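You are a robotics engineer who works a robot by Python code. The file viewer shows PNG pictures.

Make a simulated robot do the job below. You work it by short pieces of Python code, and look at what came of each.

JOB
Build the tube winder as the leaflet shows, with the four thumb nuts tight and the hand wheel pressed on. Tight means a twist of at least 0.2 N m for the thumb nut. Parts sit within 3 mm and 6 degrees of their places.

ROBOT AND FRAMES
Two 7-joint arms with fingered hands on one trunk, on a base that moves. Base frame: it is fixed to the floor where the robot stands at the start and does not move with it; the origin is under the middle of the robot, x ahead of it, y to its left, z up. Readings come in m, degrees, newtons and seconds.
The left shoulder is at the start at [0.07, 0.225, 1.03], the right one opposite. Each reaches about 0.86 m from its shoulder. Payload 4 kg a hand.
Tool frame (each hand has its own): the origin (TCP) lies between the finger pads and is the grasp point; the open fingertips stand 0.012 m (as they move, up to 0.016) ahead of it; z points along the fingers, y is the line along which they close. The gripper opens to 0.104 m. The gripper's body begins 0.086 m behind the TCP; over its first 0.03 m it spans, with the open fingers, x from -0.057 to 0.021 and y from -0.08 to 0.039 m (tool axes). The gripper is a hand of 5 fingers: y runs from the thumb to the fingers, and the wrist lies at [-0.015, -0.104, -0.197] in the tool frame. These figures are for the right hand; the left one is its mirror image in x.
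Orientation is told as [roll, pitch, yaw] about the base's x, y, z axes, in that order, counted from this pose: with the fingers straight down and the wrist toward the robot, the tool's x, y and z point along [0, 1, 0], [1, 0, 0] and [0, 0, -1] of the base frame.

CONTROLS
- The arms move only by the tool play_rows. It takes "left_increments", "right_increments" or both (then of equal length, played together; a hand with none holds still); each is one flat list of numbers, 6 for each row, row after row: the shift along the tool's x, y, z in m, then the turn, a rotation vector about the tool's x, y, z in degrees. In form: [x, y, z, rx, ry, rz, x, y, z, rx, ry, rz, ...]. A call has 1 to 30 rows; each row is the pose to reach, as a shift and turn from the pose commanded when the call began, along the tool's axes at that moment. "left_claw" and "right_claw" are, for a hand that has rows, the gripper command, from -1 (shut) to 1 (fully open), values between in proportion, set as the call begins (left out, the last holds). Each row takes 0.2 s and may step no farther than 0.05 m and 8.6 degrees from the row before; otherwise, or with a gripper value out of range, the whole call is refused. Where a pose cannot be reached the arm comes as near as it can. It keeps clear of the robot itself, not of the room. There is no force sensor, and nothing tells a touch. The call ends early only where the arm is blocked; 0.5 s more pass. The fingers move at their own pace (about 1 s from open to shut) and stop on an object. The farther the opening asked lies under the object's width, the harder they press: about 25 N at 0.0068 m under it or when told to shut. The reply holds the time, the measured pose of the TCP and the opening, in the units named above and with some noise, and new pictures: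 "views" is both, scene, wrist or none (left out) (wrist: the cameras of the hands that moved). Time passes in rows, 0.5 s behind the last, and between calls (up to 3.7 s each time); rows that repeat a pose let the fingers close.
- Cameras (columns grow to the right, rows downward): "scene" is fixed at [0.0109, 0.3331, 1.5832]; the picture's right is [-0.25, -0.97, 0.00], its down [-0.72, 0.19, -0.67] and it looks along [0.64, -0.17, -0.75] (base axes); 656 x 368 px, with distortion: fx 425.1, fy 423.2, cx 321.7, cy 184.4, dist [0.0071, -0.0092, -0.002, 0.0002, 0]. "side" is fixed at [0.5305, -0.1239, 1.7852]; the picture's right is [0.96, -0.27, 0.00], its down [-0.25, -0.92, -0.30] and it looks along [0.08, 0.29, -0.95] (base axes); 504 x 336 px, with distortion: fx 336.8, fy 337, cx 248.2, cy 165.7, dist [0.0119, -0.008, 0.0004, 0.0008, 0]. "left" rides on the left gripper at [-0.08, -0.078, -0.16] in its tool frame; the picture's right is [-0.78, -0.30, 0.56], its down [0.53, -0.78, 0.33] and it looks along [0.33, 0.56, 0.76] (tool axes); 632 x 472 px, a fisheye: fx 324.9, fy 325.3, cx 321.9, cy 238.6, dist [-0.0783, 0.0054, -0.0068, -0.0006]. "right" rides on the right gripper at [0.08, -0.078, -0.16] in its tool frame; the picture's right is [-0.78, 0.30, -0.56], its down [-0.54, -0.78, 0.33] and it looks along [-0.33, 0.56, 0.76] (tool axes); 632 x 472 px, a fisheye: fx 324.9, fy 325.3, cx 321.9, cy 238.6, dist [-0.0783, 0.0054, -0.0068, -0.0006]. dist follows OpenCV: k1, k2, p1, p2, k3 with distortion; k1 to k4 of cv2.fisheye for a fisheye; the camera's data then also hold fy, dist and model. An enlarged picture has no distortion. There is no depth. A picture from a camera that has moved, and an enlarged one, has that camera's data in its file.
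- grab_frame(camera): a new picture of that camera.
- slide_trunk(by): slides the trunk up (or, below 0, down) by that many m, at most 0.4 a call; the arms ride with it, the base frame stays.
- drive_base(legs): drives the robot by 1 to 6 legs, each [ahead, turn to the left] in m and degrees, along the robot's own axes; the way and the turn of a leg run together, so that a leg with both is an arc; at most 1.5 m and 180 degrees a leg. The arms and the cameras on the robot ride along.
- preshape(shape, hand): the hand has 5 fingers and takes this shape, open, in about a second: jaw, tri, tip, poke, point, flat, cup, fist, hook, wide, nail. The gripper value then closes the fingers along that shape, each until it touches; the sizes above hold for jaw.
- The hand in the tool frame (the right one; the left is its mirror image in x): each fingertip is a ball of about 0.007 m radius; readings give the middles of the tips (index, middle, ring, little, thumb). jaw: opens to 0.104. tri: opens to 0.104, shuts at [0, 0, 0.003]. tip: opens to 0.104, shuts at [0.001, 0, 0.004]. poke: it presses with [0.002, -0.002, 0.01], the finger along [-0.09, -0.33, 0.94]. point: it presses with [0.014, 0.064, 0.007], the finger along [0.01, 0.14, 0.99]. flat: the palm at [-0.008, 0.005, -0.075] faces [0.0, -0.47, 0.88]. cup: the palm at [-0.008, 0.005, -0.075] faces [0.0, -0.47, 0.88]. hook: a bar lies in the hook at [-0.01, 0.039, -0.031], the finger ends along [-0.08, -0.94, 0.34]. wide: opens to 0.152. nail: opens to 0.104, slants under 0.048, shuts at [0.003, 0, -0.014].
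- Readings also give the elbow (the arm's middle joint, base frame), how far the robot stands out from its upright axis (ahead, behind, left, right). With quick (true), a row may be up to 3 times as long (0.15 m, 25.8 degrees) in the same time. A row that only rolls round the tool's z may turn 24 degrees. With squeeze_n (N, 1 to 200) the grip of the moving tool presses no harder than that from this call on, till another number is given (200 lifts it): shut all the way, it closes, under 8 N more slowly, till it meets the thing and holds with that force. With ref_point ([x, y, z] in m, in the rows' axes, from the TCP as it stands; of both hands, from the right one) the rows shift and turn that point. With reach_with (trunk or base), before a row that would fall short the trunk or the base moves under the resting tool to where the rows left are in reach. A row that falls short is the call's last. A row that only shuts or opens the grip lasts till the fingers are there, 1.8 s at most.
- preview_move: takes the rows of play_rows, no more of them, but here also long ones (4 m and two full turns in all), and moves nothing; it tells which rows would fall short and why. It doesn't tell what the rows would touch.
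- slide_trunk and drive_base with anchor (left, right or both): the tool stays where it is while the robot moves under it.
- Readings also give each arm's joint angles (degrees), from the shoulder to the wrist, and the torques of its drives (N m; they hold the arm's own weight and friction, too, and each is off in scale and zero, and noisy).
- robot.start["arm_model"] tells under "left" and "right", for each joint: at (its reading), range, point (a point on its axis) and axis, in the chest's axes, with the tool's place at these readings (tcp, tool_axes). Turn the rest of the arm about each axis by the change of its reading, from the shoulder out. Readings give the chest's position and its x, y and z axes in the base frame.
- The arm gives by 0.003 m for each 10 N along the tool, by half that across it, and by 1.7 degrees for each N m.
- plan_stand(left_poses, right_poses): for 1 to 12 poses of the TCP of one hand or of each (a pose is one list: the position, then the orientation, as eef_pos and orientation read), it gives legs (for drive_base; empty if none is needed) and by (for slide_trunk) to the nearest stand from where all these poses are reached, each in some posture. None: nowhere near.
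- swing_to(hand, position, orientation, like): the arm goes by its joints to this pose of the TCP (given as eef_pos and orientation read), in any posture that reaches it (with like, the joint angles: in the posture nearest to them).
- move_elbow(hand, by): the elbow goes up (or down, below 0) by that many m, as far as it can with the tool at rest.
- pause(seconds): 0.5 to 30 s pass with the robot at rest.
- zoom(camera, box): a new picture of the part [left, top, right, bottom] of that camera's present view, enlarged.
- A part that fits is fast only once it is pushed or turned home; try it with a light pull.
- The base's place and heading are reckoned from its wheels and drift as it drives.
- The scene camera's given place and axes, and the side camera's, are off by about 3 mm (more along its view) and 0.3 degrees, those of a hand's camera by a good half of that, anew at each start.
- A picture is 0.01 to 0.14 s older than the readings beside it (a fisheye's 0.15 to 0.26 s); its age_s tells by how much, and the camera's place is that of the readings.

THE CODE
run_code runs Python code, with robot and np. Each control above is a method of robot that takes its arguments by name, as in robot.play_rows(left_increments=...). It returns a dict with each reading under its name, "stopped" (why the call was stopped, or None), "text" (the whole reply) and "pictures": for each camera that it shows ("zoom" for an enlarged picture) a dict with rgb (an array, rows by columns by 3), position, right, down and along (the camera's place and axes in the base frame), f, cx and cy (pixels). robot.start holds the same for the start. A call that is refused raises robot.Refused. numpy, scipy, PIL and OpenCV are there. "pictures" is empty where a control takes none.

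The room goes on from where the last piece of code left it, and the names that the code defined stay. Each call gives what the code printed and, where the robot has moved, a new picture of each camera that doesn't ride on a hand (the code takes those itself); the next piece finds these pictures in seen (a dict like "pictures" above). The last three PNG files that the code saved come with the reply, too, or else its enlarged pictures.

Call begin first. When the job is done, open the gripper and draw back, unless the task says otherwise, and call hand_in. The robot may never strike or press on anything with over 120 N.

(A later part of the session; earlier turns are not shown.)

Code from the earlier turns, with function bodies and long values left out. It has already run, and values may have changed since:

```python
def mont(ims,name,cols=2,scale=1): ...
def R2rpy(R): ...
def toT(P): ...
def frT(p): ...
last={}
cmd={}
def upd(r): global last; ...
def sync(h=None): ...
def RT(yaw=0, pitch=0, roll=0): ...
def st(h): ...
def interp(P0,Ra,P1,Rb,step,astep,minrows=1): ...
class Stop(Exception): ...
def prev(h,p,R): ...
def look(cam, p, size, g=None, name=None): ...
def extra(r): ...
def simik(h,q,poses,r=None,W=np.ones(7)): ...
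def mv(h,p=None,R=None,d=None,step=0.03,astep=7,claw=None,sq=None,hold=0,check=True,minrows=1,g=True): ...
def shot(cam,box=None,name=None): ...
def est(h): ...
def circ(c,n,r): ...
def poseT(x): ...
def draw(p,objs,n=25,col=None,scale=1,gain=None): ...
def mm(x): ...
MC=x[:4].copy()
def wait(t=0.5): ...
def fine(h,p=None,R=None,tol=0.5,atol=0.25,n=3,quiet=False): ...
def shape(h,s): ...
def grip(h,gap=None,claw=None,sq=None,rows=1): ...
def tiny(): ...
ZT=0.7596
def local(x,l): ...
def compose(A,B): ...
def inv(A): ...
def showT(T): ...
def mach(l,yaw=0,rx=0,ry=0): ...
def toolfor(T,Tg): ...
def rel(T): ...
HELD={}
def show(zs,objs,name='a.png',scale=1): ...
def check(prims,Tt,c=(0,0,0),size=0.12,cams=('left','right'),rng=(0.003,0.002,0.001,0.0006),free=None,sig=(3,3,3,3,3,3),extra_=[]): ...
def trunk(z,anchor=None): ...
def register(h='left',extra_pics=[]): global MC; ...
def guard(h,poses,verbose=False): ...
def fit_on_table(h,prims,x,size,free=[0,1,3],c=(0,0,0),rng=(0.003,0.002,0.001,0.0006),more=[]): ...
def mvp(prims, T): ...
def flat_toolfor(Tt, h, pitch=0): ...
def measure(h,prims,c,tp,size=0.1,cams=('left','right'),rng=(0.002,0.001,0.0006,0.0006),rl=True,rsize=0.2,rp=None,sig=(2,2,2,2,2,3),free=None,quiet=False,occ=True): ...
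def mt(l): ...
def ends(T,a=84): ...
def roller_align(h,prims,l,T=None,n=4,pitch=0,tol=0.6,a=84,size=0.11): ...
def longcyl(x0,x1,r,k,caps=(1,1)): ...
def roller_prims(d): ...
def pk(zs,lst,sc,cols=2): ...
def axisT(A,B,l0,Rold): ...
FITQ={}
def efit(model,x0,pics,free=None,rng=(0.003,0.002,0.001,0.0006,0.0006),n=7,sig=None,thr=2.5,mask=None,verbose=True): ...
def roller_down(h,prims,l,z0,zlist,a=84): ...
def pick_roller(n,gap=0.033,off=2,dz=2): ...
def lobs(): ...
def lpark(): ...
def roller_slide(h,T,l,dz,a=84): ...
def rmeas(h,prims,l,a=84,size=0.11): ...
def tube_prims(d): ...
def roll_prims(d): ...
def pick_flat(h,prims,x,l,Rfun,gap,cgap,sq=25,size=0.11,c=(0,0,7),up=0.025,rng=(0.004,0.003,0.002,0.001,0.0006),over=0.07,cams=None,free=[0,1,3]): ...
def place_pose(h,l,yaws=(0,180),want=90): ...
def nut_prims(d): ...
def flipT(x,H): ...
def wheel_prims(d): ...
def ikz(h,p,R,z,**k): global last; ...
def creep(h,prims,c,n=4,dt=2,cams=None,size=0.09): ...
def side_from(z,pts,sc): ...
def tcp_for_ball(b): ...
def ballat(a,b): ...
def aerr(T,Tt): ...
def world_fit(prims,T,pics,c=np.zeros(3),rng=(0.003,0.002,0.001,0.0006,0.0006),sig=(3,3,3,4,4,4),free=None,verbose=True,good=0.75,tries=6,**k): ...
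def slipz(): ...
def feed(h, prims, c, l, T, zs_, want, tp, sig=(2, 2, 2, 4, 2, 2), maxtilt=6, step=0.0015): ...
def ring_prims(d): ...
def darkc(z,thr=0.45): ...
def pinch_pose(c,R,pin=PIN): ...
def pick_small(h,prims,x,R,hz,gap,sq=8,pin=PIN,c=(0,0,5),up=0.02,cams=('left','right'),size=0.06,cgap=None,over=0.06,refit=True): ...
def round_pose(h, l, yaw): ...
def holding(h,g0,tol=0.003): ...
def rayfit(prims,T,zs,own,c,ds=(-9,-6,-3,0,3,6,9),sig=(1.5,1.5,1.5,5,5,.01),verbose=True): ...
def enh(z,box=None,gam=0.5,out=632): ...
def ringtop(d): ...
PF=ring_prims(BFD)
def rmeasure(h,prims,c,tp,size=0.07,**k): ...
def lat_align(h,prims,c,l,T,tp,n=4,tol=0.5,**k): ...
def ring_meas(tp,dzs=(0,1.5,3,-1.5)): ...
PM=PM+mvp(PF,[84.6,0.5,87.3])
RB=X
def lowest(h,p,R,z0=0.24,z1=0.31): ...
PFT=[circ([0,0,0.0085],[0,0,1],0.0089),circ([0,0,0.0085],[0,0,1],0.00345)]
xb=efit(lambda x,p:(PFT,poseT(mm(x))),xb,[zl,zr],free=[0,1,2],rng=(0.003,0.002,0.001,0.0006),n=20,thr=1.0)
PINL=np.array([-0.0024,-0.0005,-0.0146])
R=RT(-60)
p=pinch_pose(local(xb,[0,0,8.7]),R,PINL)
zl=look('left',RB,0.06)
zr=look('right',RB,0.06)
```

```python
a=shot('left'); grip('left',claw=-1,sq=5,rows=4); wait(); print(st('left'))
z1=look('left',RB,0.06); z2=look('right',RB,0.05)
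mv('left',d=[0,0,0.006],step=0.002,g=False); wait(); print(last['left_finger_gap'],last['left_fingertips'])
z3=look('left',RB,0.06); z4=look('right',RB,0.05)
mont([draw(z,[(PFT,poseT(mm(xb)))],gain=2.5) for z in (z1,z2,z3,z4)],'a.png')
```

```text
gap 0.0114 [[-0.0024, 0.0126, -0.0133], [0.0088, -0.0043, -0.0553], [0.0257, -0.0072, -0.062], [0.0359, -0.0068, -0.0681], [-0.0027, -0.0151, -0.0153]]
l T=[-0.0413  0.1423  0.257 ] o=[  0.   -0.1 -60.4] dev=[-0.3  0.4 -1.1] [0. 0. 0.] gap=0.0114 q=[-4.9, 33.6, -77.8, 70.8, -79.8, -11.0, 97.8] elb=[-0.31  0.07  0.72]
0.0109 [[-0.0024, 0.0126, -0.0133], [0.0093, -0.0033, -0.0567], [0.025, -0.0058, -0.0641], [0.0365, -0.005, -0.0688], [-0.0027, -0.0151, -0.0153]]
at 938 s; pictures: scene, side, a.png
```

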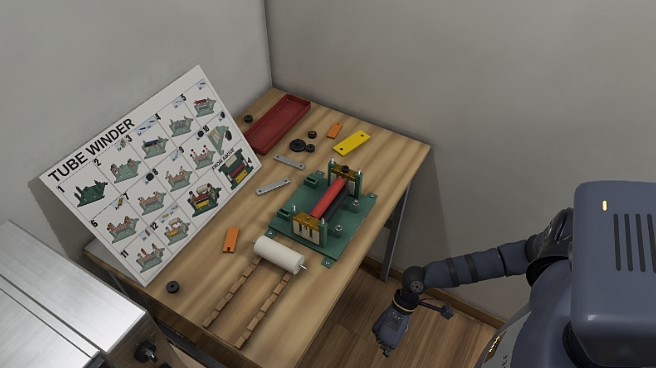

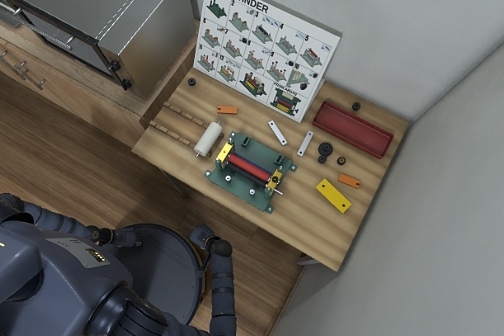

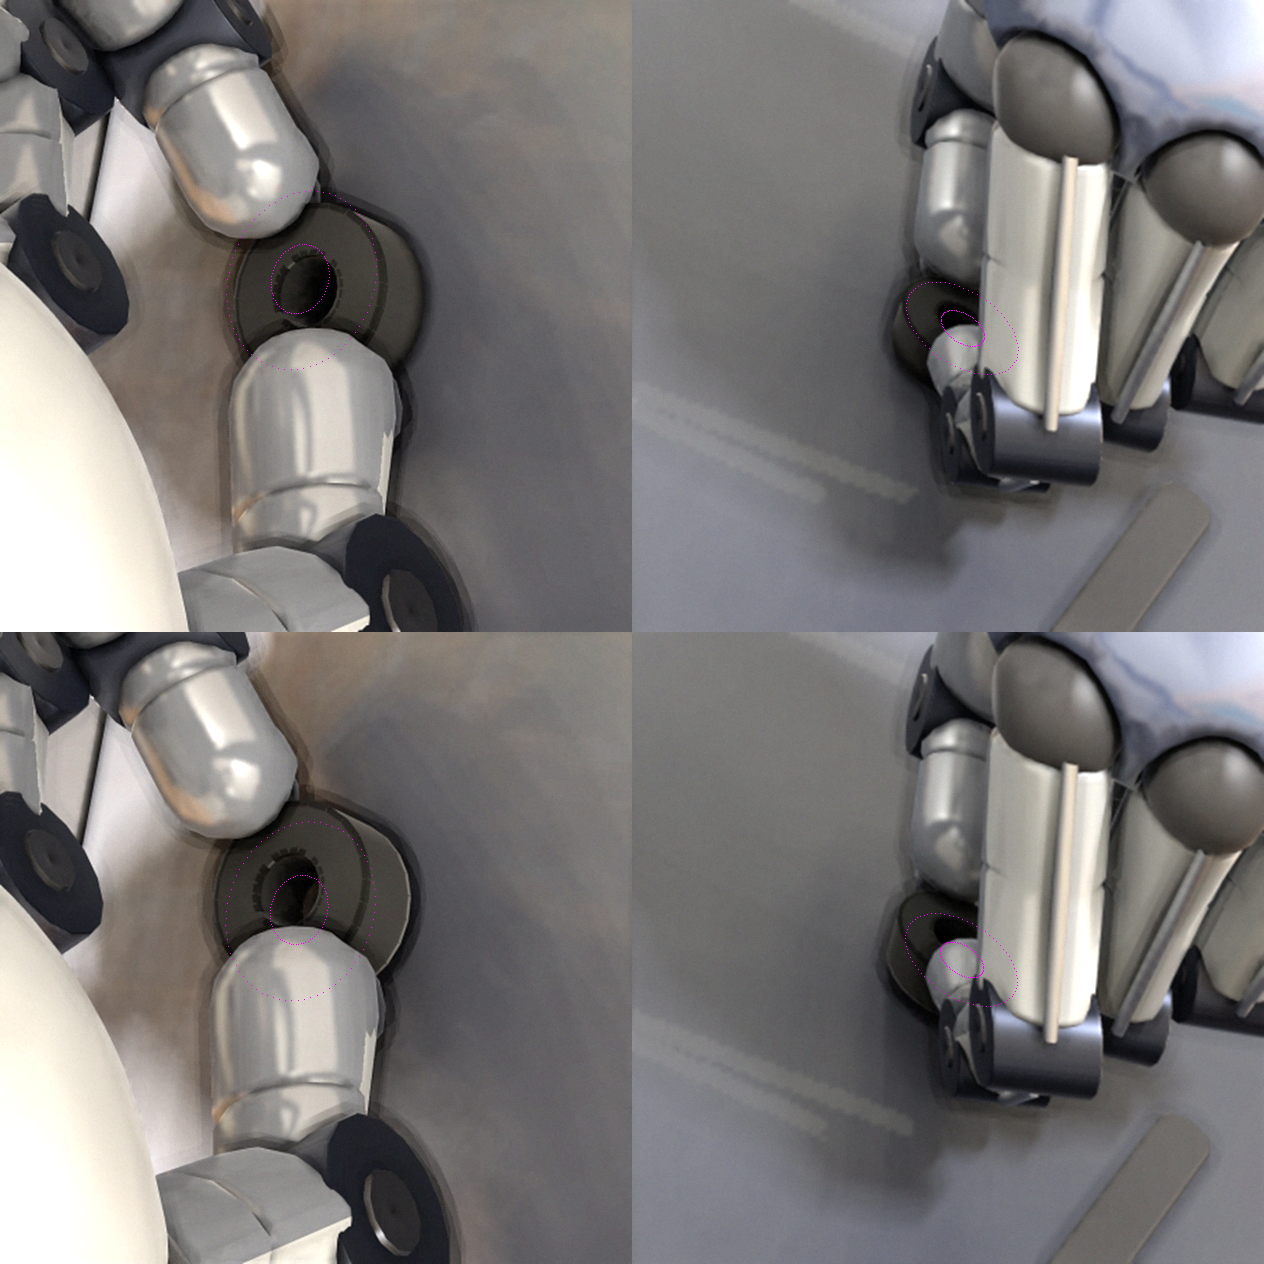

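```python
HELD['left']=compose(inv(a['tool']),poseT(mm(xb)))
def ringtrack(h,cams=('left','right'),size=0.05):
    P,R=compose(cmd[h],HELD[h]); tp=toT(P+R@[0,0,0.005]); zs=[z for z in (look(c,tp,size) for c in cams) if z is not None]
    tool=zs[0]['tool']; T=world_fit(PF,compose(tool,HELD[h]),zs,c=np.array([0,0,.005]),rng=(0.0015,0.001,0.0006,0.0005),sig=(1.2,1.2,1.2,4,4,.01),tries=1,verbose=False,n=14,thr=1.0)
    HELD[h]=compose(inv(tool),T); print(np.round(HELD[h][0]*1000,2),np.round(HELD[h][1][:,2],3),FITQ,last[h+'_finger_gap'],last[h+'_fingertips'][0],last[h+'_fingertips'][4]); return T,zs
ims=[]
for i in range(3):
    T,zs=ringtrack('left'); ims.append(draw(zs[0],[(PF,T)],gain=2.5)); ims.append(zs[0]['rgb'])
    if i<2: wait(12)
mont(ims,'a.png',cols=2,scale=0.7)
```

```text
[-3.79 -1.18 -1.88] [-0.038 -0.019 -0.999] {'n': 156, 'f': 0.89} 0.0109 [-0.0024, 0.0126, -0.0133] [-0.0027, -0.0151, -0.0153]
[-2.65 -1.33 -2.  ] [-0.069  0.055 -0.996] {'n': 167, 'f': 0.88} 0.0117 [-0.0033, 0.013, -0.0127] [-0.002, -0.015, -0.0164]
[-3.4  -1.08 -1.54] [-0.081 -0.016 -0.997] {'n': 155, 'f': 0.88} 0.0113 [-0.003, 0.0117, -0.0116] [-0.0037, -0.0142, -0.0151]
at 962 s; pictures: scene, side, a.png
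```

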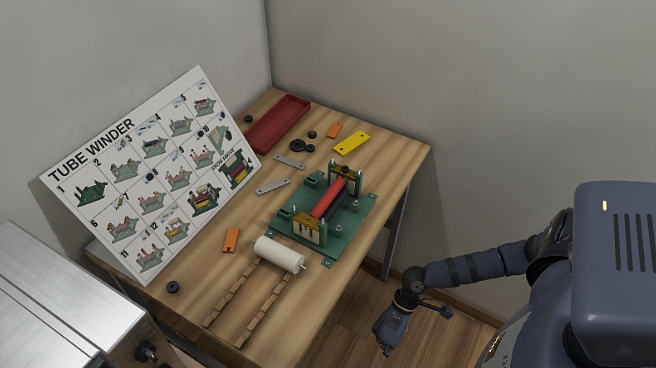

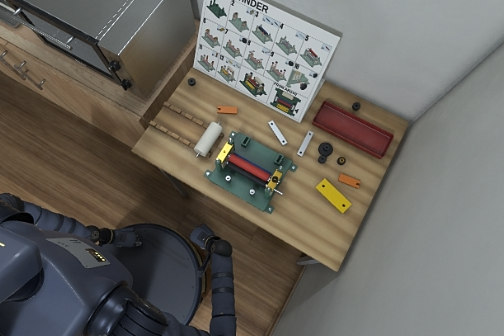

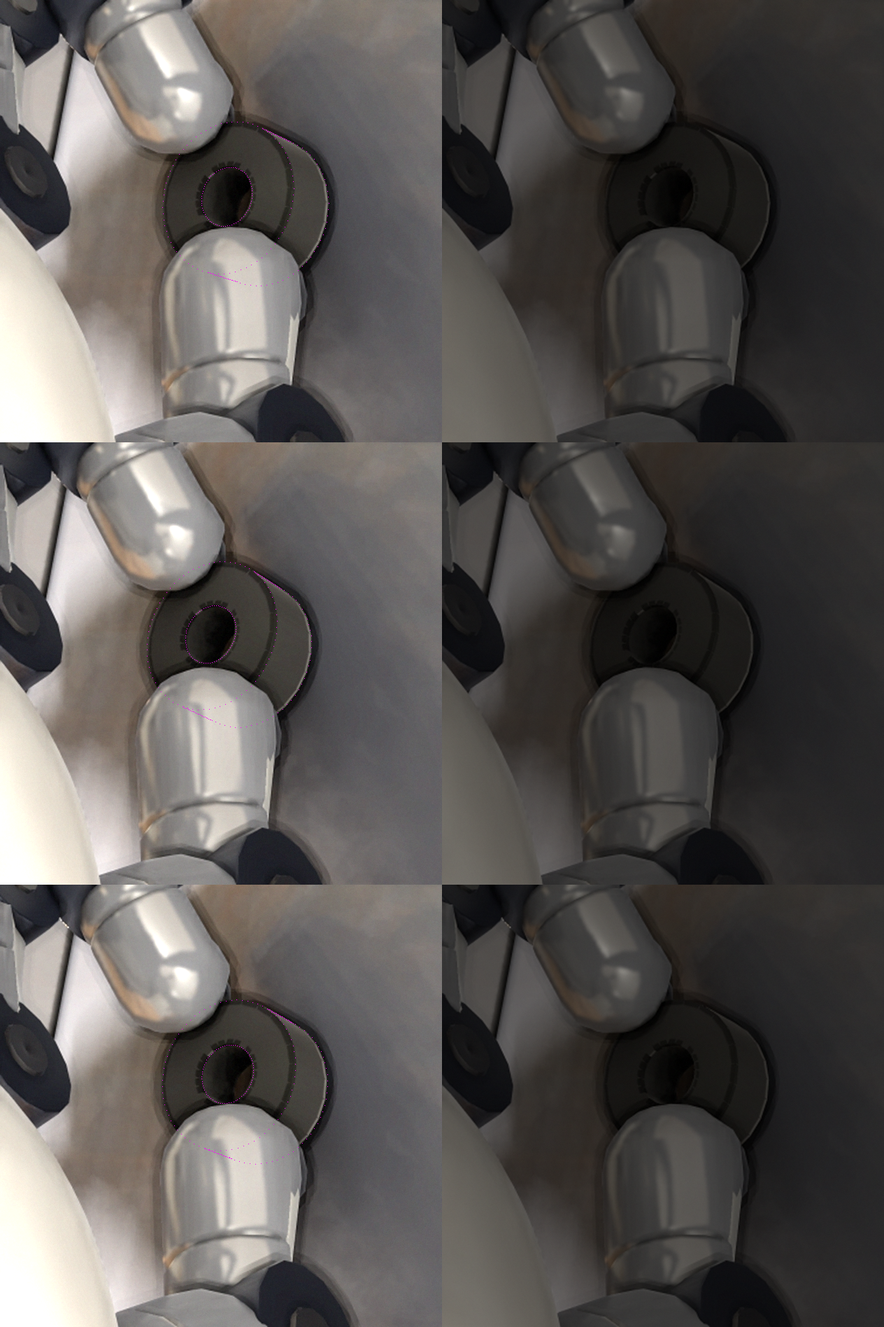

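```python
def hk(h,lo=0.008):
    g=last[h+'_finger_gap']; print('gap',g)
    if g<lo: raise Stop('lost?')
mv('left',d=[0,0,0.02],step=0.004,g=False); hk('left')
mv('left',d=[0,0.02,0.17],step=0.008,g=False); hk('left')
T,zs=ringtrack('left',cams=('left',))
trunk(1.30); hk('left')
T,zs2=ringtrack('left',cams=('left',)); print(st('left')); print(st('right'))
mont([draw(zs[0],[(PF,T)],gain=2.5),draw(zs2[0],[(PF,T)],gain=2.5)],'a.png',scale=0.7)
```

```text
gap 0.0113
gap 0.0106
[-2.16 -1.45 -1.5 ] [-0.131 -0.015 -0.991] {'n': 108, 'f': 0.97} 0.0106 [-0.003, 0.0117, -0.0116] [-0.002, -0.0153, -0.0151]
trunk 1.299 [] None
gap 0.0106
[-2.34 -1.29 -1.05] [-0.153 -0.007 -0.988] {'n': 104, 'f': 0.95} 0.0106 [-0.003, 0.0117, -0.0116] [-0.002, -0.0153, -0.0151]
l T=[-0.0385  0.1603  0.7548] o=[  0.   -0.1 -60.4] dev=[0. 0. 0.] [0. 0. 0.] gap=0.0106 q=[15.3, 57.0, -100.8, 121.0, -27.7, -36.1, 57.4] elb=[-0.41  0.14  1.11]
r T=[0.239  0.2999 0.7204] o=[-0.1  0.  85.1] dev=[0. 0. 0.] [0. 0. 0.] gap=0.0 q=[-4.8, 37.3, -36.5, 98.3, 63.1, -52.5, -68.2] elb=[0.5  0.06 1.03]
at 973 s; pictures: scene, side, a.png
```

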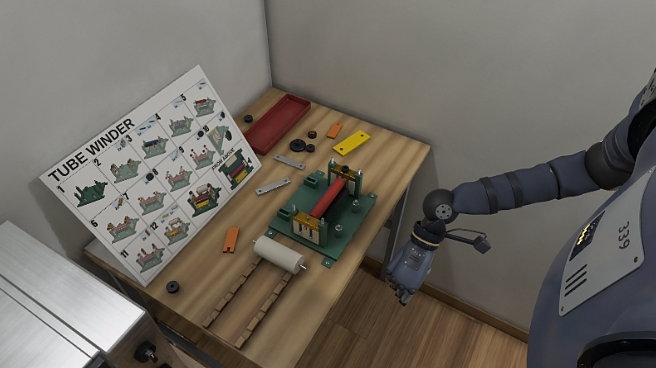

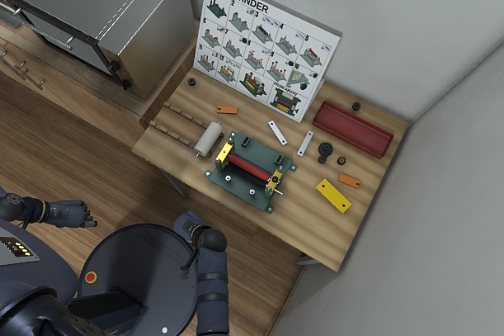

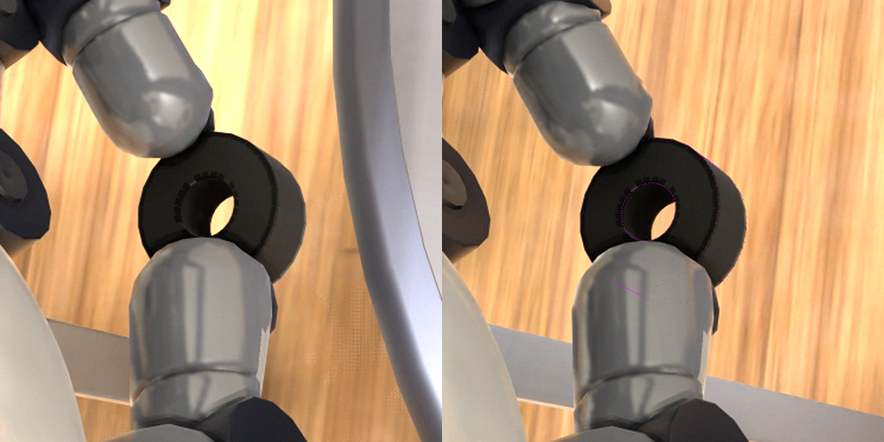

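```python
mv('left',p=[-0.01,0.30,0.80],step=0.012,g=False); hk('left')
mv('left',p=[0.07,0.47,0.785],step=0.012,g=False); hk('left')
mv('left',p=[0.07,0.47,ZT+0.008],step=0.006,g=False); hk('left')
T,zs=ringtrack('left',cams=('left',)); print(showT(T),st('left'))
mont([draw(zs[0],[(PF,T)],gain=2.5),shot('left')],'a.png',scale=0.7)
```

```text
gap 0.0105
gap 0.0105
gap 0.0105
[-2.29 -1.36 -0.87] [-0.181 -0.014 -0.983] {'n': 93, 'f': 0.91} 0.0105 [-0.003, 0.0117, -0.0116] [-0.002, -0.0153, -0.0151]
(array([ 67.4, 468. , 768. ]), array([9.52, 4.44, 0.37])) l T=[0.068  0.4708 0.7671] o=[  0.    0.  -60.4] dev=[-2.   0.8 -0.5] [-0.   0.1 -0. ] gap=0.0105 q=[60.0, 27.6, -110.7, 86.0, 38.3, -21.8, 32.1] elb=[-0.27  0.34  1.14]
at 980 s; pictures: scene, side, a.png
```

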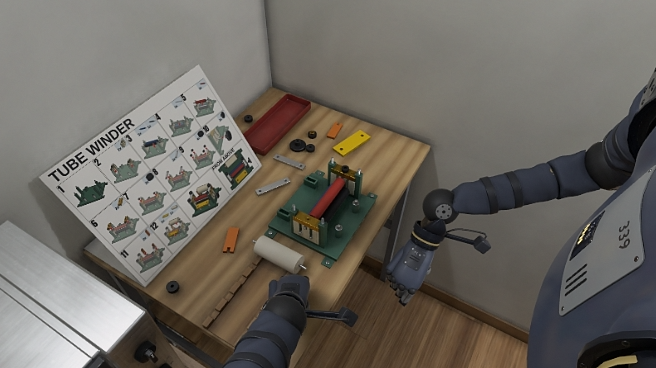

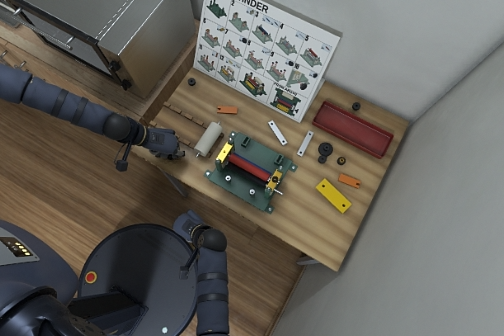

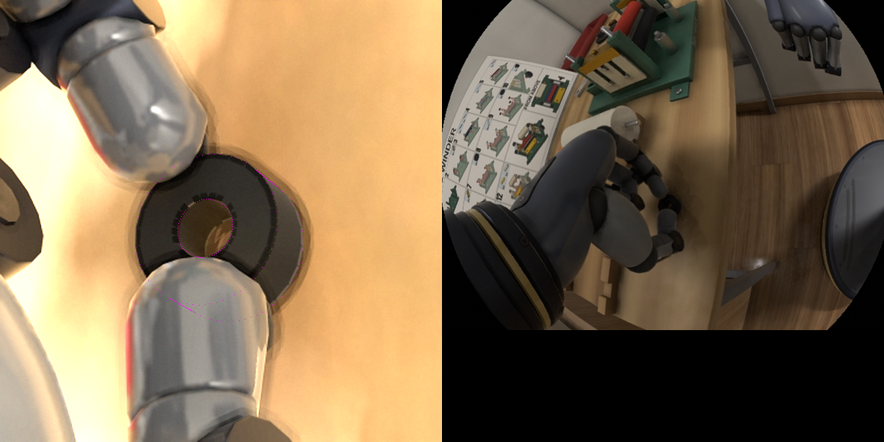

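```python
mv('left',d=[0,-0.008,0],step=0.004,g=False)
mv('left',d=[0,0,-0.0085],step=0.002,g=False); wait()
T,zs=ringtrack('left',cams=('left',)); print(showT(T),st('left'))
grip('left',0.028,rows=3); mv('left',d=[0,0,0.03],step=0.006,g=False); wait()
xr=np.r_[toT(T[0])[:2]*1000,ZT*1000,0]; xr,z=fit_on_table('left',PF,xr,0.06,free=[0,1],c=(0,0,5))
mont([draw(zs[0],[(PF,T)]),draw(z,[(PF,poseT(mm(xr)))])],'a.png',scale=0.7)
```

```text
[-3.27 -1.09 -0.71] [-0.038 -0.017 -0.999] {'n': 95, 'f': 0.94} 0.0109 [-0.003, 0.0117, -0.0116] [-0.0031, -0.0144, -0.0158]
(array([ 69.3, 459.4, 760. ]), array([ 2.43,  0.02, -0.13])) l T=[0.0683 0.4637 0.7587] o=[ -0.   -0.2 -60.4] dev=[-1.7  1.7 -0.4] [ 0.  -0.1 -0. ] gap=0.0109 q=[57.8, 27.6, -109.5, 85.8, 36.0, -22.0, 32.6] elb=[-0.27  0.34  1.13]
gap 0.0277 [[-0.0022, 0.0223, -0.0125], [0.0087, -0.0042, -0.0479], [0.0245, -0.0055, -0.0573], [0.036, -0.0084, -0.0637], [-0.002, -0.0223, -0.0155]]
fit [ 69.56 460.07 759.6    0.  ] n 67 inl 0.97
at 987 s; pictures: scene, side, a.png
```

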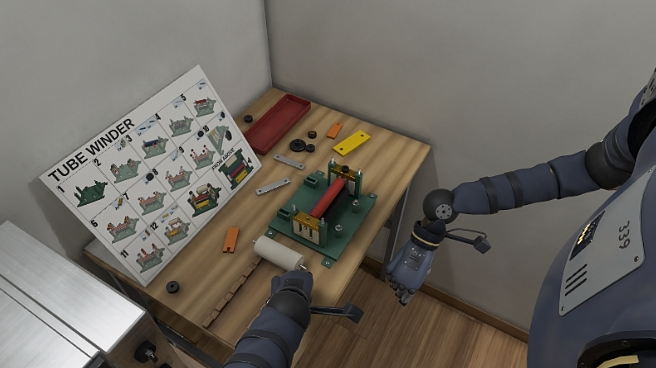

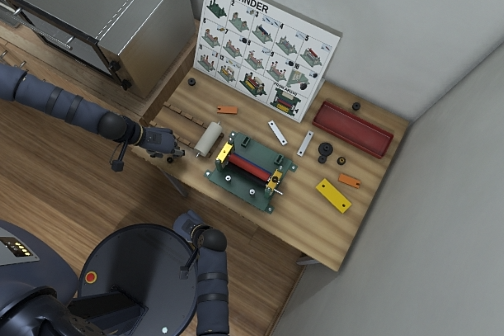

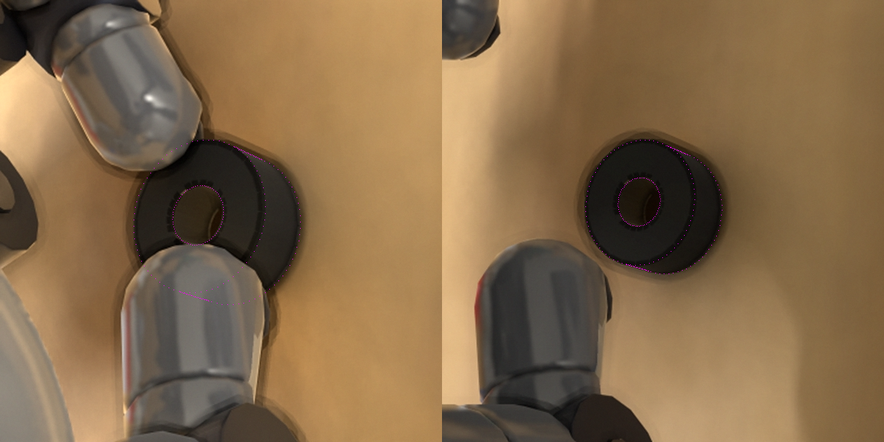

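```python
mv('left',d=[0,0,0.11],g=False); mv('left',p=[0.05,0.33,0.90],R=RT(-45,-12),g=False)
mv('right',p=[0.27,0.30,0.91],R=RT(70),g=False); mv('right',p=[0.30,0.30,0.92],R=RT(40,-10),g=False)
upd(robot.drive_base(legs=[[0.15,0]])); print(last['stopped'],extra(last),last['robot x, y, heading'])
sync(); print(st('left')); print(st('right')); print(toT(last['chest position']))
old=register('left'); print(MC)
```

```text
None [] [0.173, 0.0436, 42.9]
l T=[0.0509 0.4792 0.9012] o=[  0.3 -11.9 -45. ] dev=[0. 0. 0.] [0. 0. 0.] gap=0.0277 q=[43.2, 48.2, -99.0, 134.1, -7.2, -55.0, 65.5] elb=[-0.36  0.4   1.13]
r T=[0.3022 0.4461 0.9206] o=[  0.2 -10.2  40.4] dev=[0. 0. 0.] [0. 0. 0.] gap=0.0 q=[-41.3, 45.8, 3.4, 139.5, 46.4, -43.3, -15.2] elb=[0.55 0.08 1.11]
[0.0864 0.1549 1.3016]
fit [310.19 544.3  760.    -0.04] n 1506 inl 0.55
shift [-1.1981  0.3609  0.      0.0169]
[310.1903 544.2965 760.      -0.0367]
at 999 s; pictures: scene, side, a.png
```

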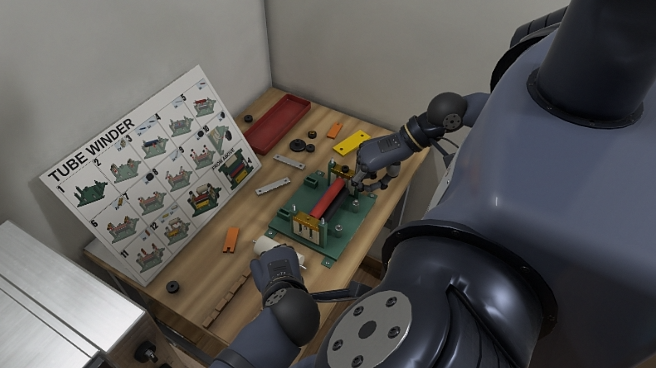

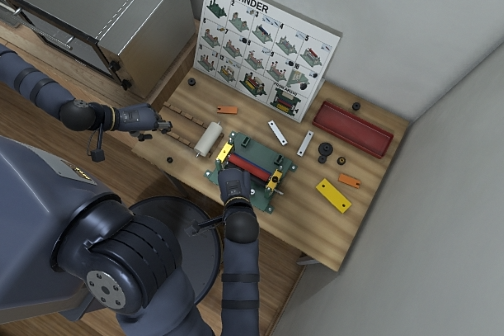

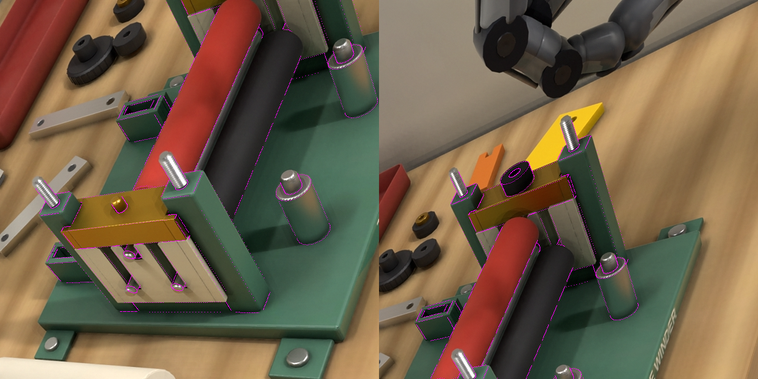

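```python
for n in('N1','N2','WH','xw'):
    v=np.array(globals()[n],float); print(n,v)
for yaw in(-100,-115,-125):
    ps=interp(*cmd['left'],frT(mt([-84.4,0,130])),RT(yaw),0.03,7,1); ps+=interp(*ps[-1],frT(mt([-84.4,0,87])),RT(yaw),0.03,7,1)
    o=simik('left',last['left_joint angles'],ps); print(yaw,np.round(o[-1][0]),np.round(o[-1][1],2),o[-1][3],guard('left',ps)[:2])
R=RT(-90); grip('left',0.028)
p=pinch_pose(local(xr,[0,0,12.1]),R,PINL); mv('left',p=p+[0,0,0.09],R=R); mv('left',p=p+[0,0,0.025],step=0.015); wait()
zz=[z for z in (look(k,local(xr,[0,0,5]),0.06) for k in('left','right')) if z is not None]
xr=efit(lambda x,p:(PF,poseT(mm(x))),xr,zz[:1],free=[0,1],rng=(0.004,0.003,0.002,0.001,0.0006),n=10)
show(zz,[(PF,poseT(mm(xr)))],scale=0.7); print(st('left'))
```

```text
N1 [488.2286 700.7709 759.6      0.    ]
N2 [543.559  728.9102 759.6      0.    ]
WH [482.6277 738.6509 759.6      0.    ]
xw [145.1137 569.6565 794.3379  90.0553  22.7425  51.2781   2.0284  69.5208]
-100 [  85.   -3. -134.   83.  123.  -11.  -41.] [-0.1   0.56  1.26] 4.447194008500355e-06 []
-115 [  75.    2. -119.   76.  119.  -32.  -60.] [-0.12  0.55  1.21] 1.5073185049454575e-06 []
-125 [  84.   -7. -134.   71.  155.  -32.  -91.] [-0.07  0.55  1.25] 1.3259524010049714e-06 []
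gap 0.0277 [[-0.0022, 0.0223, -0.0125], [0.0087, -0.0042, -0.0479], [0.0246, -0.007, -0.0547], [0.0356, -0.0088, -0.0619], [-0.002, -0.0223, -0.0155]]
GUARD ('fore', 'oven', array([-0.157,  0.491,  1.087])) ('fore', 'oven', array([-0.155,  0.49 ,  1.076]))
Traceback (most recent call last):
  File "code142", line 8, in <module>
    p=pinch_pose(local(xr,[0,0,12.1]),R,PINL); mv('left',p=p+[0,0,0.09],R=R); mv('left',p=p+[0,0,0.025],step=0.015); wait()
                                                                              ~~^^^^^^^^^^^^^^^^^^^^^^^^^^^^^^^^^^^
  File "code17", line 32, in mv
    return play(h,ps,claw,sq,check,g=g)
  File "code24", line 8, in play
    if m: print('GUARD',m[0],m[-1]); raise Stop('guard')
                                     ^^^^^^^^^^^^^^^^^^^
Stop: guard
at 1001 s; pictures: scene, side
```

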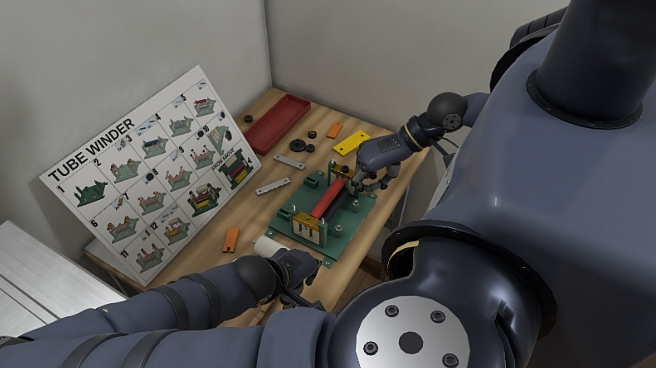

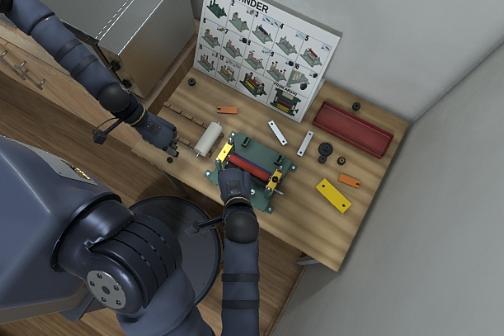

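```python
R=RT(-60); print(st('left'))
p=pinch_pose(local(xr,[0,0,12.1]),R,PINL); mv('left',p=p+[0,0,0.09],R=R); mv('left',p=p+[0,0,0.025],step=0.015); wait()
zz=[z for z in (look(k,local(xr,[0,0,5]),0.06) for k in('left','right')) if z is not None]
xr=efit(lambda x,p:(PF,poseT(mm(x))),xr,zz[:1],free=[0,1],rng=(0.004,0.003,0.002,0.001,0.0006),n=10)
show(zz,[(PF,poseT(mm(xr)))],scale=0.7); print(st('left'))
```

```text
l T=[0.0695 0.4603 0.8464] o=[  0.1   0.  -89.9] dev=[-0.6 -2.2 -0.7] [0.1 0.  0.1] gap=0.0277 q=[76.0, 31.6, -128.1, 117.1, 35.3, -22.9, 26.6] elb=[-0.29  0.51  1.22]
fit [ 69.43 457.51 759.6    0.  ] n 93 inl 0.91
l T=[0.0705 0.4657 0.7821] o=[ -0.2   0.  -59.9] dev=[ 1.7  3.3 -0. ] [-0.2 -0.1  0.1] gap=0.0277 q=[47.6, 36.0, -109.4, 112.2, 6.1, -41.0, 53.6] elb=[-0.31  0.44  1.11]
at 1005 s; pictures: scene, side, a.png
```

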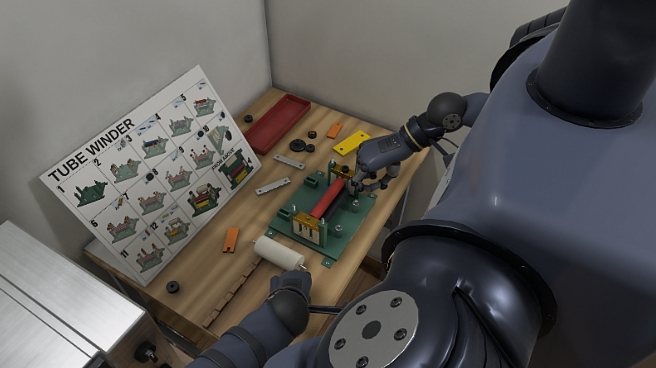

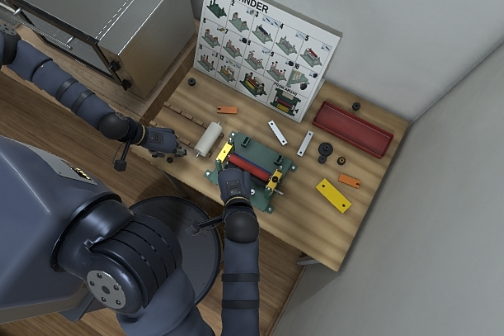

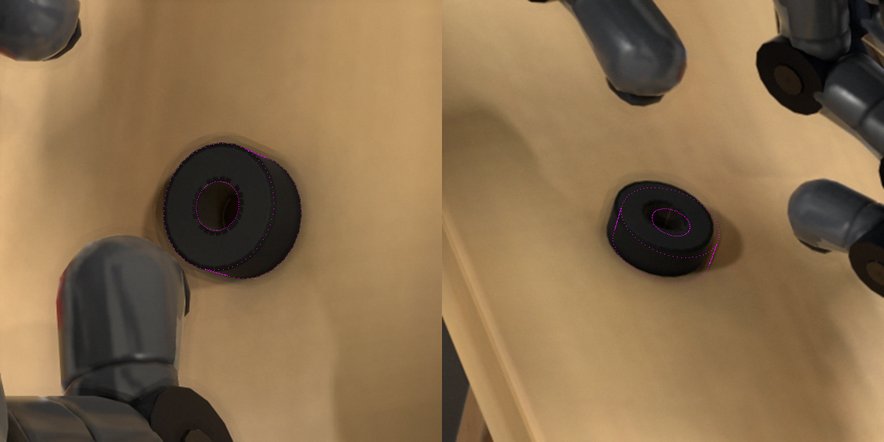

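```python
PINL=np.array([-0.0026,-0.001,-0.0146])
p=pinch_pose(local(xr,[0,0,11.3]),R,PINL)
fine('left',p+[0,0,0.012],R,n=3,tol=0.5,atol=0.5)
mv('left',p=p,step=0.003); wait(); a=shot('left'); print('down',np.round((toT(a['tool'][0])-p)*1000,1))
grip('left',claw=-1,sq=5,rows=4); mv('left',d=[0,0,0.012],step=0.003); hk('left'); wait()
HELD['left']=compose(inv(a['tool']),poseT(mm(xr)))
T,zs=ringtrack('left'); show(zs,[(PF,T)],scale=0.7)
```

```text
fine l [0.069  0.4603 0.7683] [0.4 0.7 0.2] [-0.15 -0.08  0.07]
down [-1.5 -0.9  0. ]
gap 0.0113 [[-0.0031, 0.0135, -0.0125], [0.009, -0.0031, -0.0547], [0.0252, -0.0074, -0.0619], [0.036, -0.0075, -0.0682], [-0.0026, -0.0149, -0.0145]]
gap 0.0114
[-2.95 -0.43 -2.9 ] [ 0.025 -0.003 -1.   ] {'n': 129, 'f': 0.82} 0.0114 [-0.0031, 0.0135, -0.0125] [-0.0026, -0.0149, -0.0145]
at 1013 s; pictures: scene, side, a.png
```

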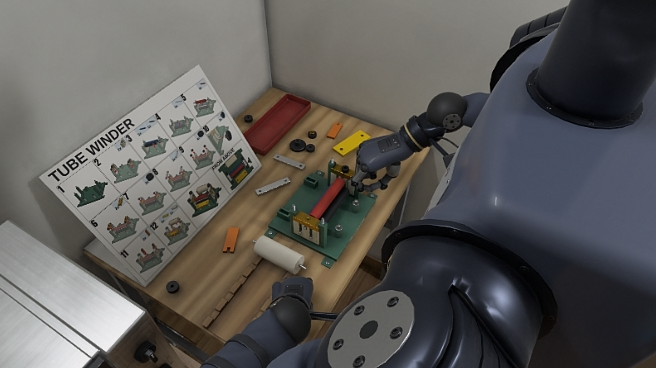

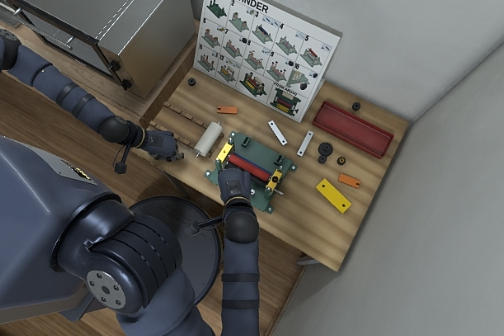

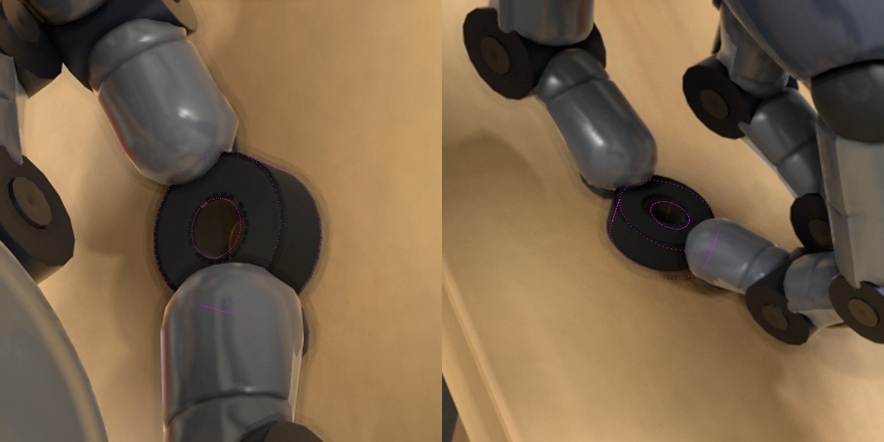

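```python
mv('right',p=[0.36,0.42,0.89],R=RT(25,-15))
mv('left',d=[0.01,0,0.07],step=0.008); hk('left')
Tt=round_pose('left',[-84.4,0,135],-85); p1,R1=toolfor(Tt,HELD['left']); print(p1,R2rpy(R1))
mv('left',p=[0.15,0.49,p1[2]],R=RT(-70),step=0.012,astep=3); hk('left')
mv('left',p=p1,R=RT(-90),step=0.012,astep=3); hk('left')
mv('left',R=RT(-115),astep=3); hk('left')
T,zs=ringtrack('left'); print(np.round(rel(T),1),st('left'))
mont([draw(z,[(PF,T)]) for z in zs]+[shot('left'),shot('right')],'a.png',scale=0.7)
```

```text
gap 0.0109
[0.2259 0.5474 0.8922] [  1.4587   0.1648 -40.8   ]
gap 0.0108
gap 0.0108
gap 0.0108
[-3.16 -0.92 -3.12] [-0.041 -0.055 -0.998] {'n': 165, 'f': 0.91} 0.0108 [-0.0045, 0.0122, -0.0133] [-0.0026, -0.0149, -0.0145]
[-85.   -0.4 135.1   3.6  -1.7 -55.1] l T=[0.2266 0.5461 0.8923] o=[  -0.1   -0.1 -115. ] dev=[ 0.6 -1.3  0.1] [-0.1 -0.  -0. ] gap=0.0108 q=[72.6, 6.5, -105.9, 82.1, 103.9, -42.2, -50.1] elb=[-0.15  0.55  1.2 ]
at 1024 s; pictures: scene, side, a.png
```

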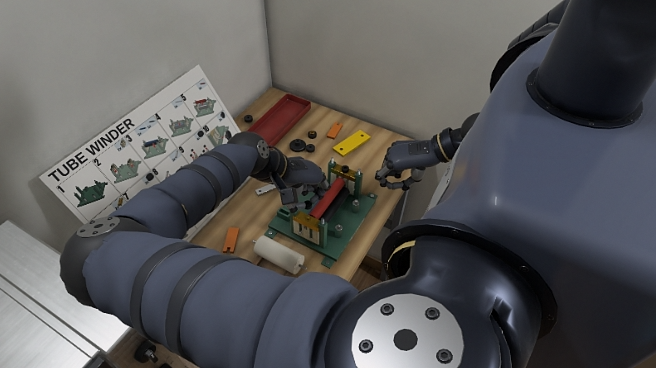

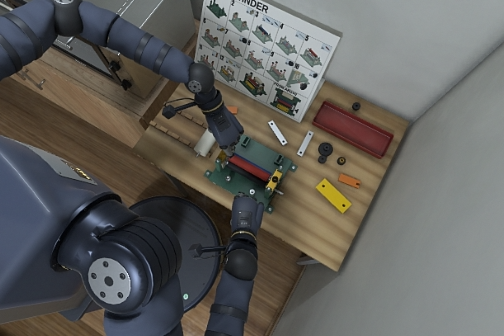

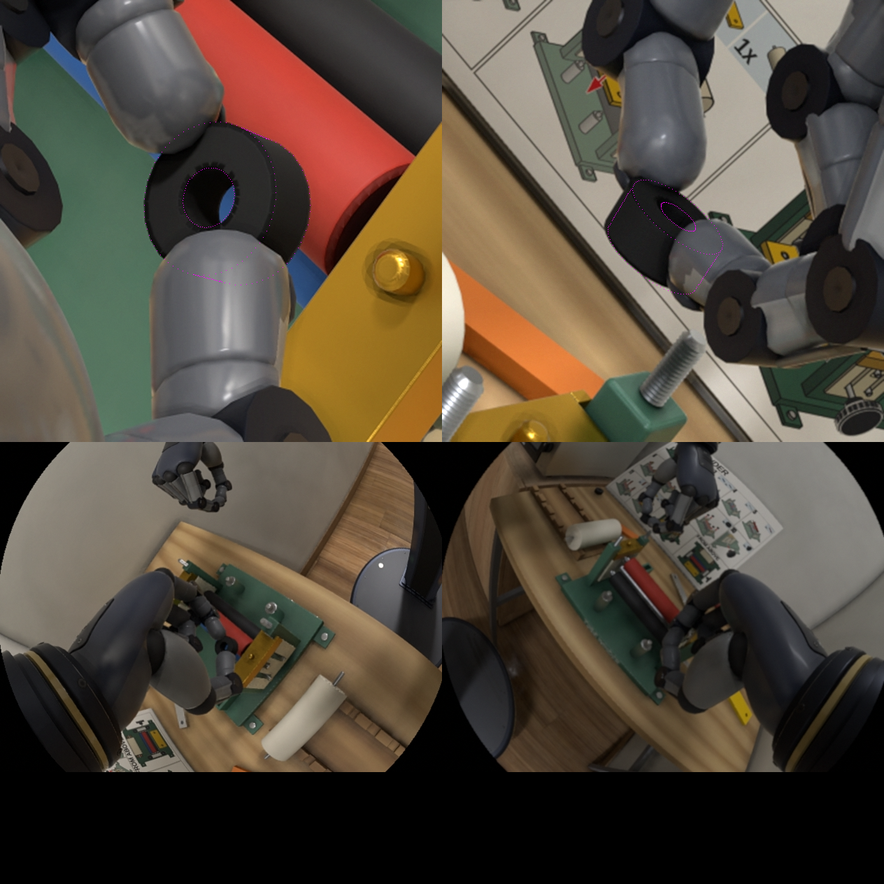

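```python
mv('left',d=[0,0,-0.020],step=0.005); tp=mt([-84.4,0,110])
T,zs=rmeasure('left',PF,[0,0,5],tp); print(np.round(rel(T),1),FITQ)
T,zs=lat_align('left',PF,[0,0,5],np.array([-84.4,0,98.5]),T,mt([-84.4,0,98]),n=3,tol=0.45)
show(zs,[(PF,T),(PM,poseT(mm(MC)))]); print(st('left'))
```

```text
[-84.6  -1.2 113.6   3.6  -1.5 -55.1] {'n': 111, 'f': 0.97}
err [-1.43  0.37  2.11] tilt [-4.2  2.2] {'n': 148, 'f': 0.92}
err [ 0.07 -0.07  0.38] tilt [-3.1  0.4] {'n': 151, 'f': 0.89}
l T=[0.2278 0.5483 0.8537] o=[  -0.1   -0.1 -114.9] dev=[ 0.2  0.1 -1.3] [-0.1 -0.   0.1] gap=0.0108 q=[68.6, 4.7, -107.1, 76.4, 104.6, -40.7, -55.0] elb=[-0.13  0.54  1.17]
at 1028 s; pictures: scene, side, a.png
```

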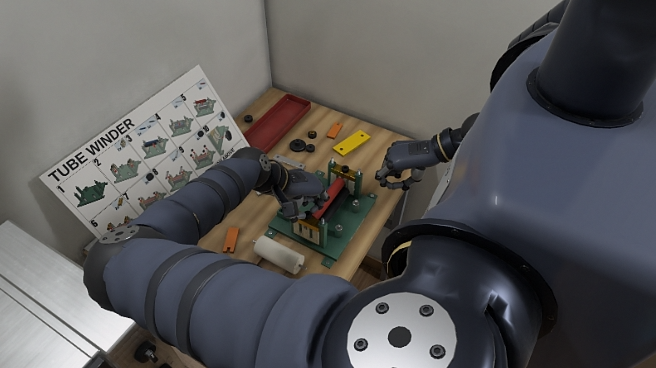

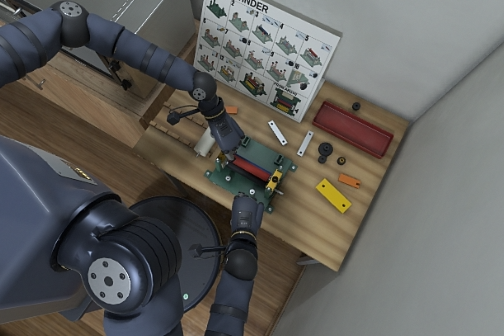

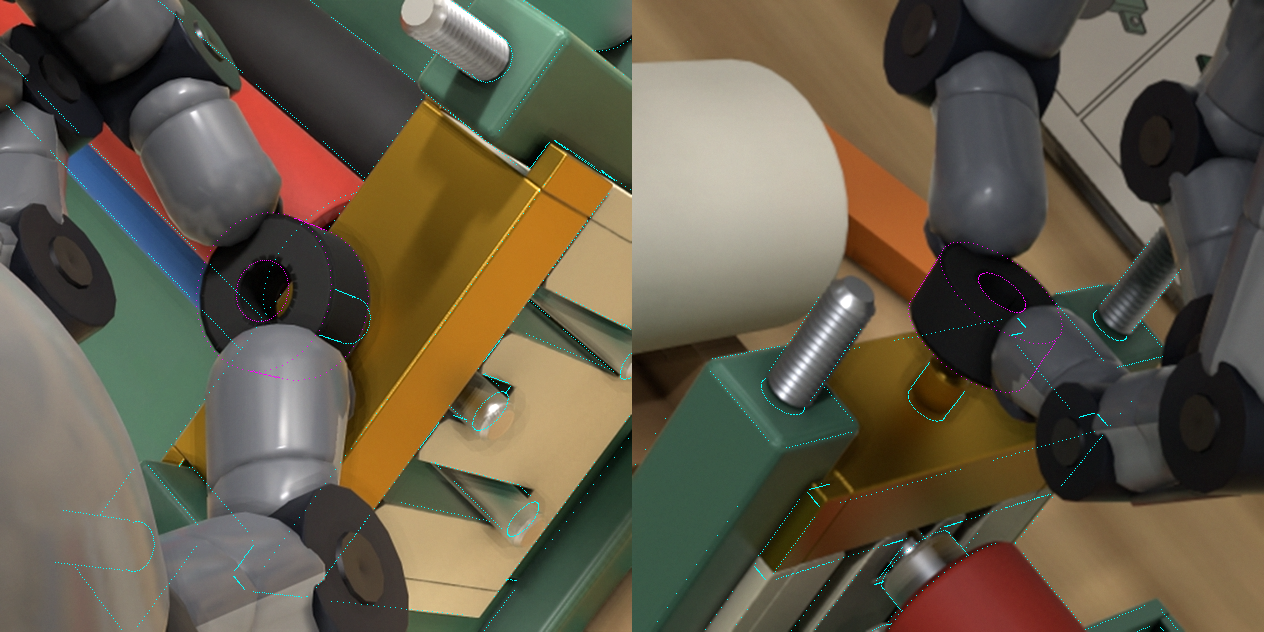

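```python
for zn in (94.5,92,89.5,87.8):
    e=rel(T)[:3]-[-84.4,0,zn]; lat=np.clip(-e[:2],-1,1)*0.7
    mv('left',d=np.r_[lat,-e[2]]/1000,step=0.0015)
    T,zs=rmeasure('left',PF,[0,0,5],mt([-84.4,0,94])); tl=toT(T[1][:,2])[:2]*57.3
    print(zn,np.round(rel(T)[:3],1),np.round(tl,1),FITQ,np.round(HELD['left'][0]*1000,1),last['left_finger_gap'])
    if np.abs(tl).max()>9: break
show(zs,[(PF,T),(PM,poseT(mm(MC)))]); print(st('left'))
```

```text
94.5 [-84.6  -1.2  94.4] [-4.   0.3] {'n': 146, 'f': 0.93} [-3.5 -1.2 -4.7] 0.0108
92 [-85.5  -0.2  91.5] [-1.6  1.9] {'n': 139, 'f': 0.88} [-4.2 -1.8 -4.5] 0.0108
89.5 [-85.   -0.7  89.9] [0.1 1. ] {'n': 146, 'f': 0.92} [-4.2 -2.  -4.6] 0.0108
87.8 [-84.7   0.2  88.7] [1.2 1.9] {'n': 144, 'f': 0.91} [-4.6 -2.1 -5.1] 0.0109
l T=[0.2292 0.5489 0.8442] o=[  -0.    -0.1 -114.9] dev=[ 0.4 -0.7  0.1] [-0.  -0.1  0.1] gap=0.0109 q=[67.1, 4.1, -106.9, 74.4, 104.5, -40.8, -56.6] elb=[-0.14  0.54  1.17]
at 1036 s; pictures: scene, side, a.png
```

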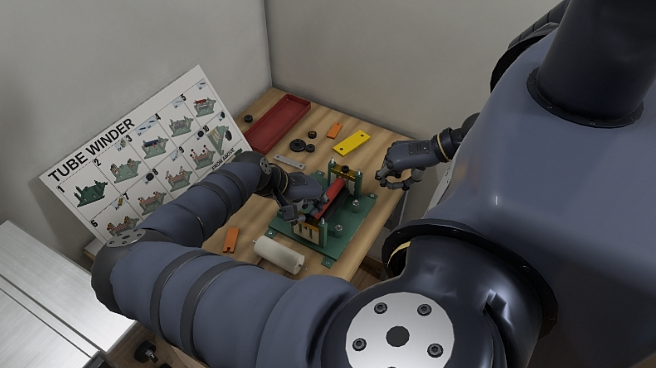

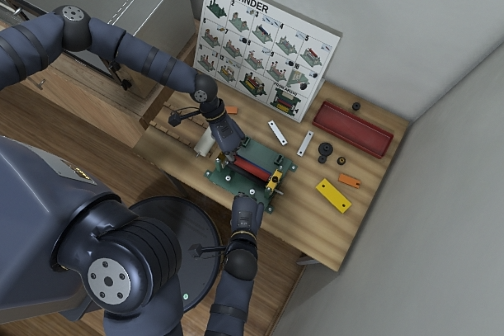

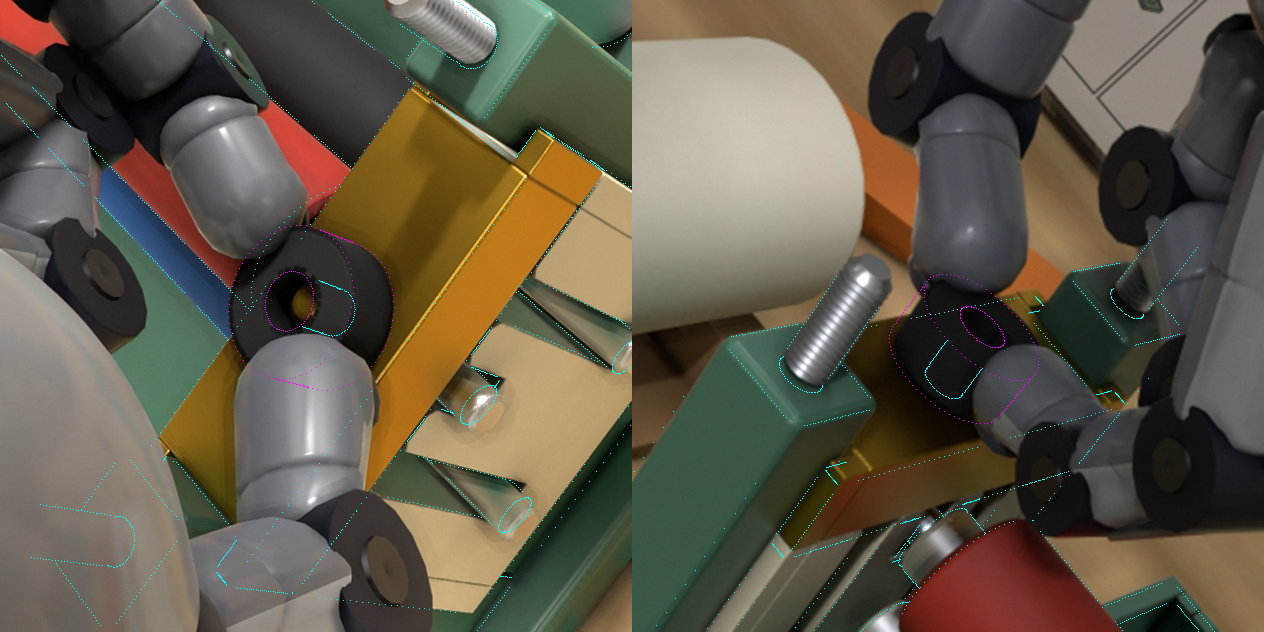

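```python
mv('left',d=[0,0,-0.001],step=0.001); grip('left',0.026,rows=3); mv('left',d=[0,0,0.045],step=0.006)
T,zs=check(PF,mach([-84.4,0,87.3]),c=(0,0,5),size=0.07,sig=(1,1,1,3,3,.01))
PM=PM+mvp(PF,(np.array([-0.0844,0,0.0873]),np.eye(3)))
```

```text
gap 0.0262 [[-0.0021, 0.0217, -0.0132], [0.0091, -0.0043, -0.0476], [0.0252, -0.0057, -0.0563], [0.0367, -0.0078, -0.0623], [-0.0025, -0.0212, -0.0156]]
fit [ 0.46  1.14  1.21 -0.57 -0.59  0.  ] inl (100, 0.8)
at [-83.89   1.09  88.52  -0.57  -0.59   0.  ]
Traceback (most recent call last):
  File "code148", line 4, in <module>
    PM=PM+mvp(PF,(np.array([-0.0844,0,0.0873]),np.eye(3)))
          ~~~^^^^^^^^^^^^^^^^^^^^^^^^^^^^^^^^^^^^^^^^^^^^^
  File "code69", line 4, in mvp
    out=[]; t=np.array(T)/1000
              ~~~~~~~~^^^
ValueError: setting an array element with a sequence. The requested array has an inhomogeneous shape after 2 dimensions. The detected shape was (2, 3) + inhomogeneous part.
at 1044 s; pictures: scene, side, a.png
```

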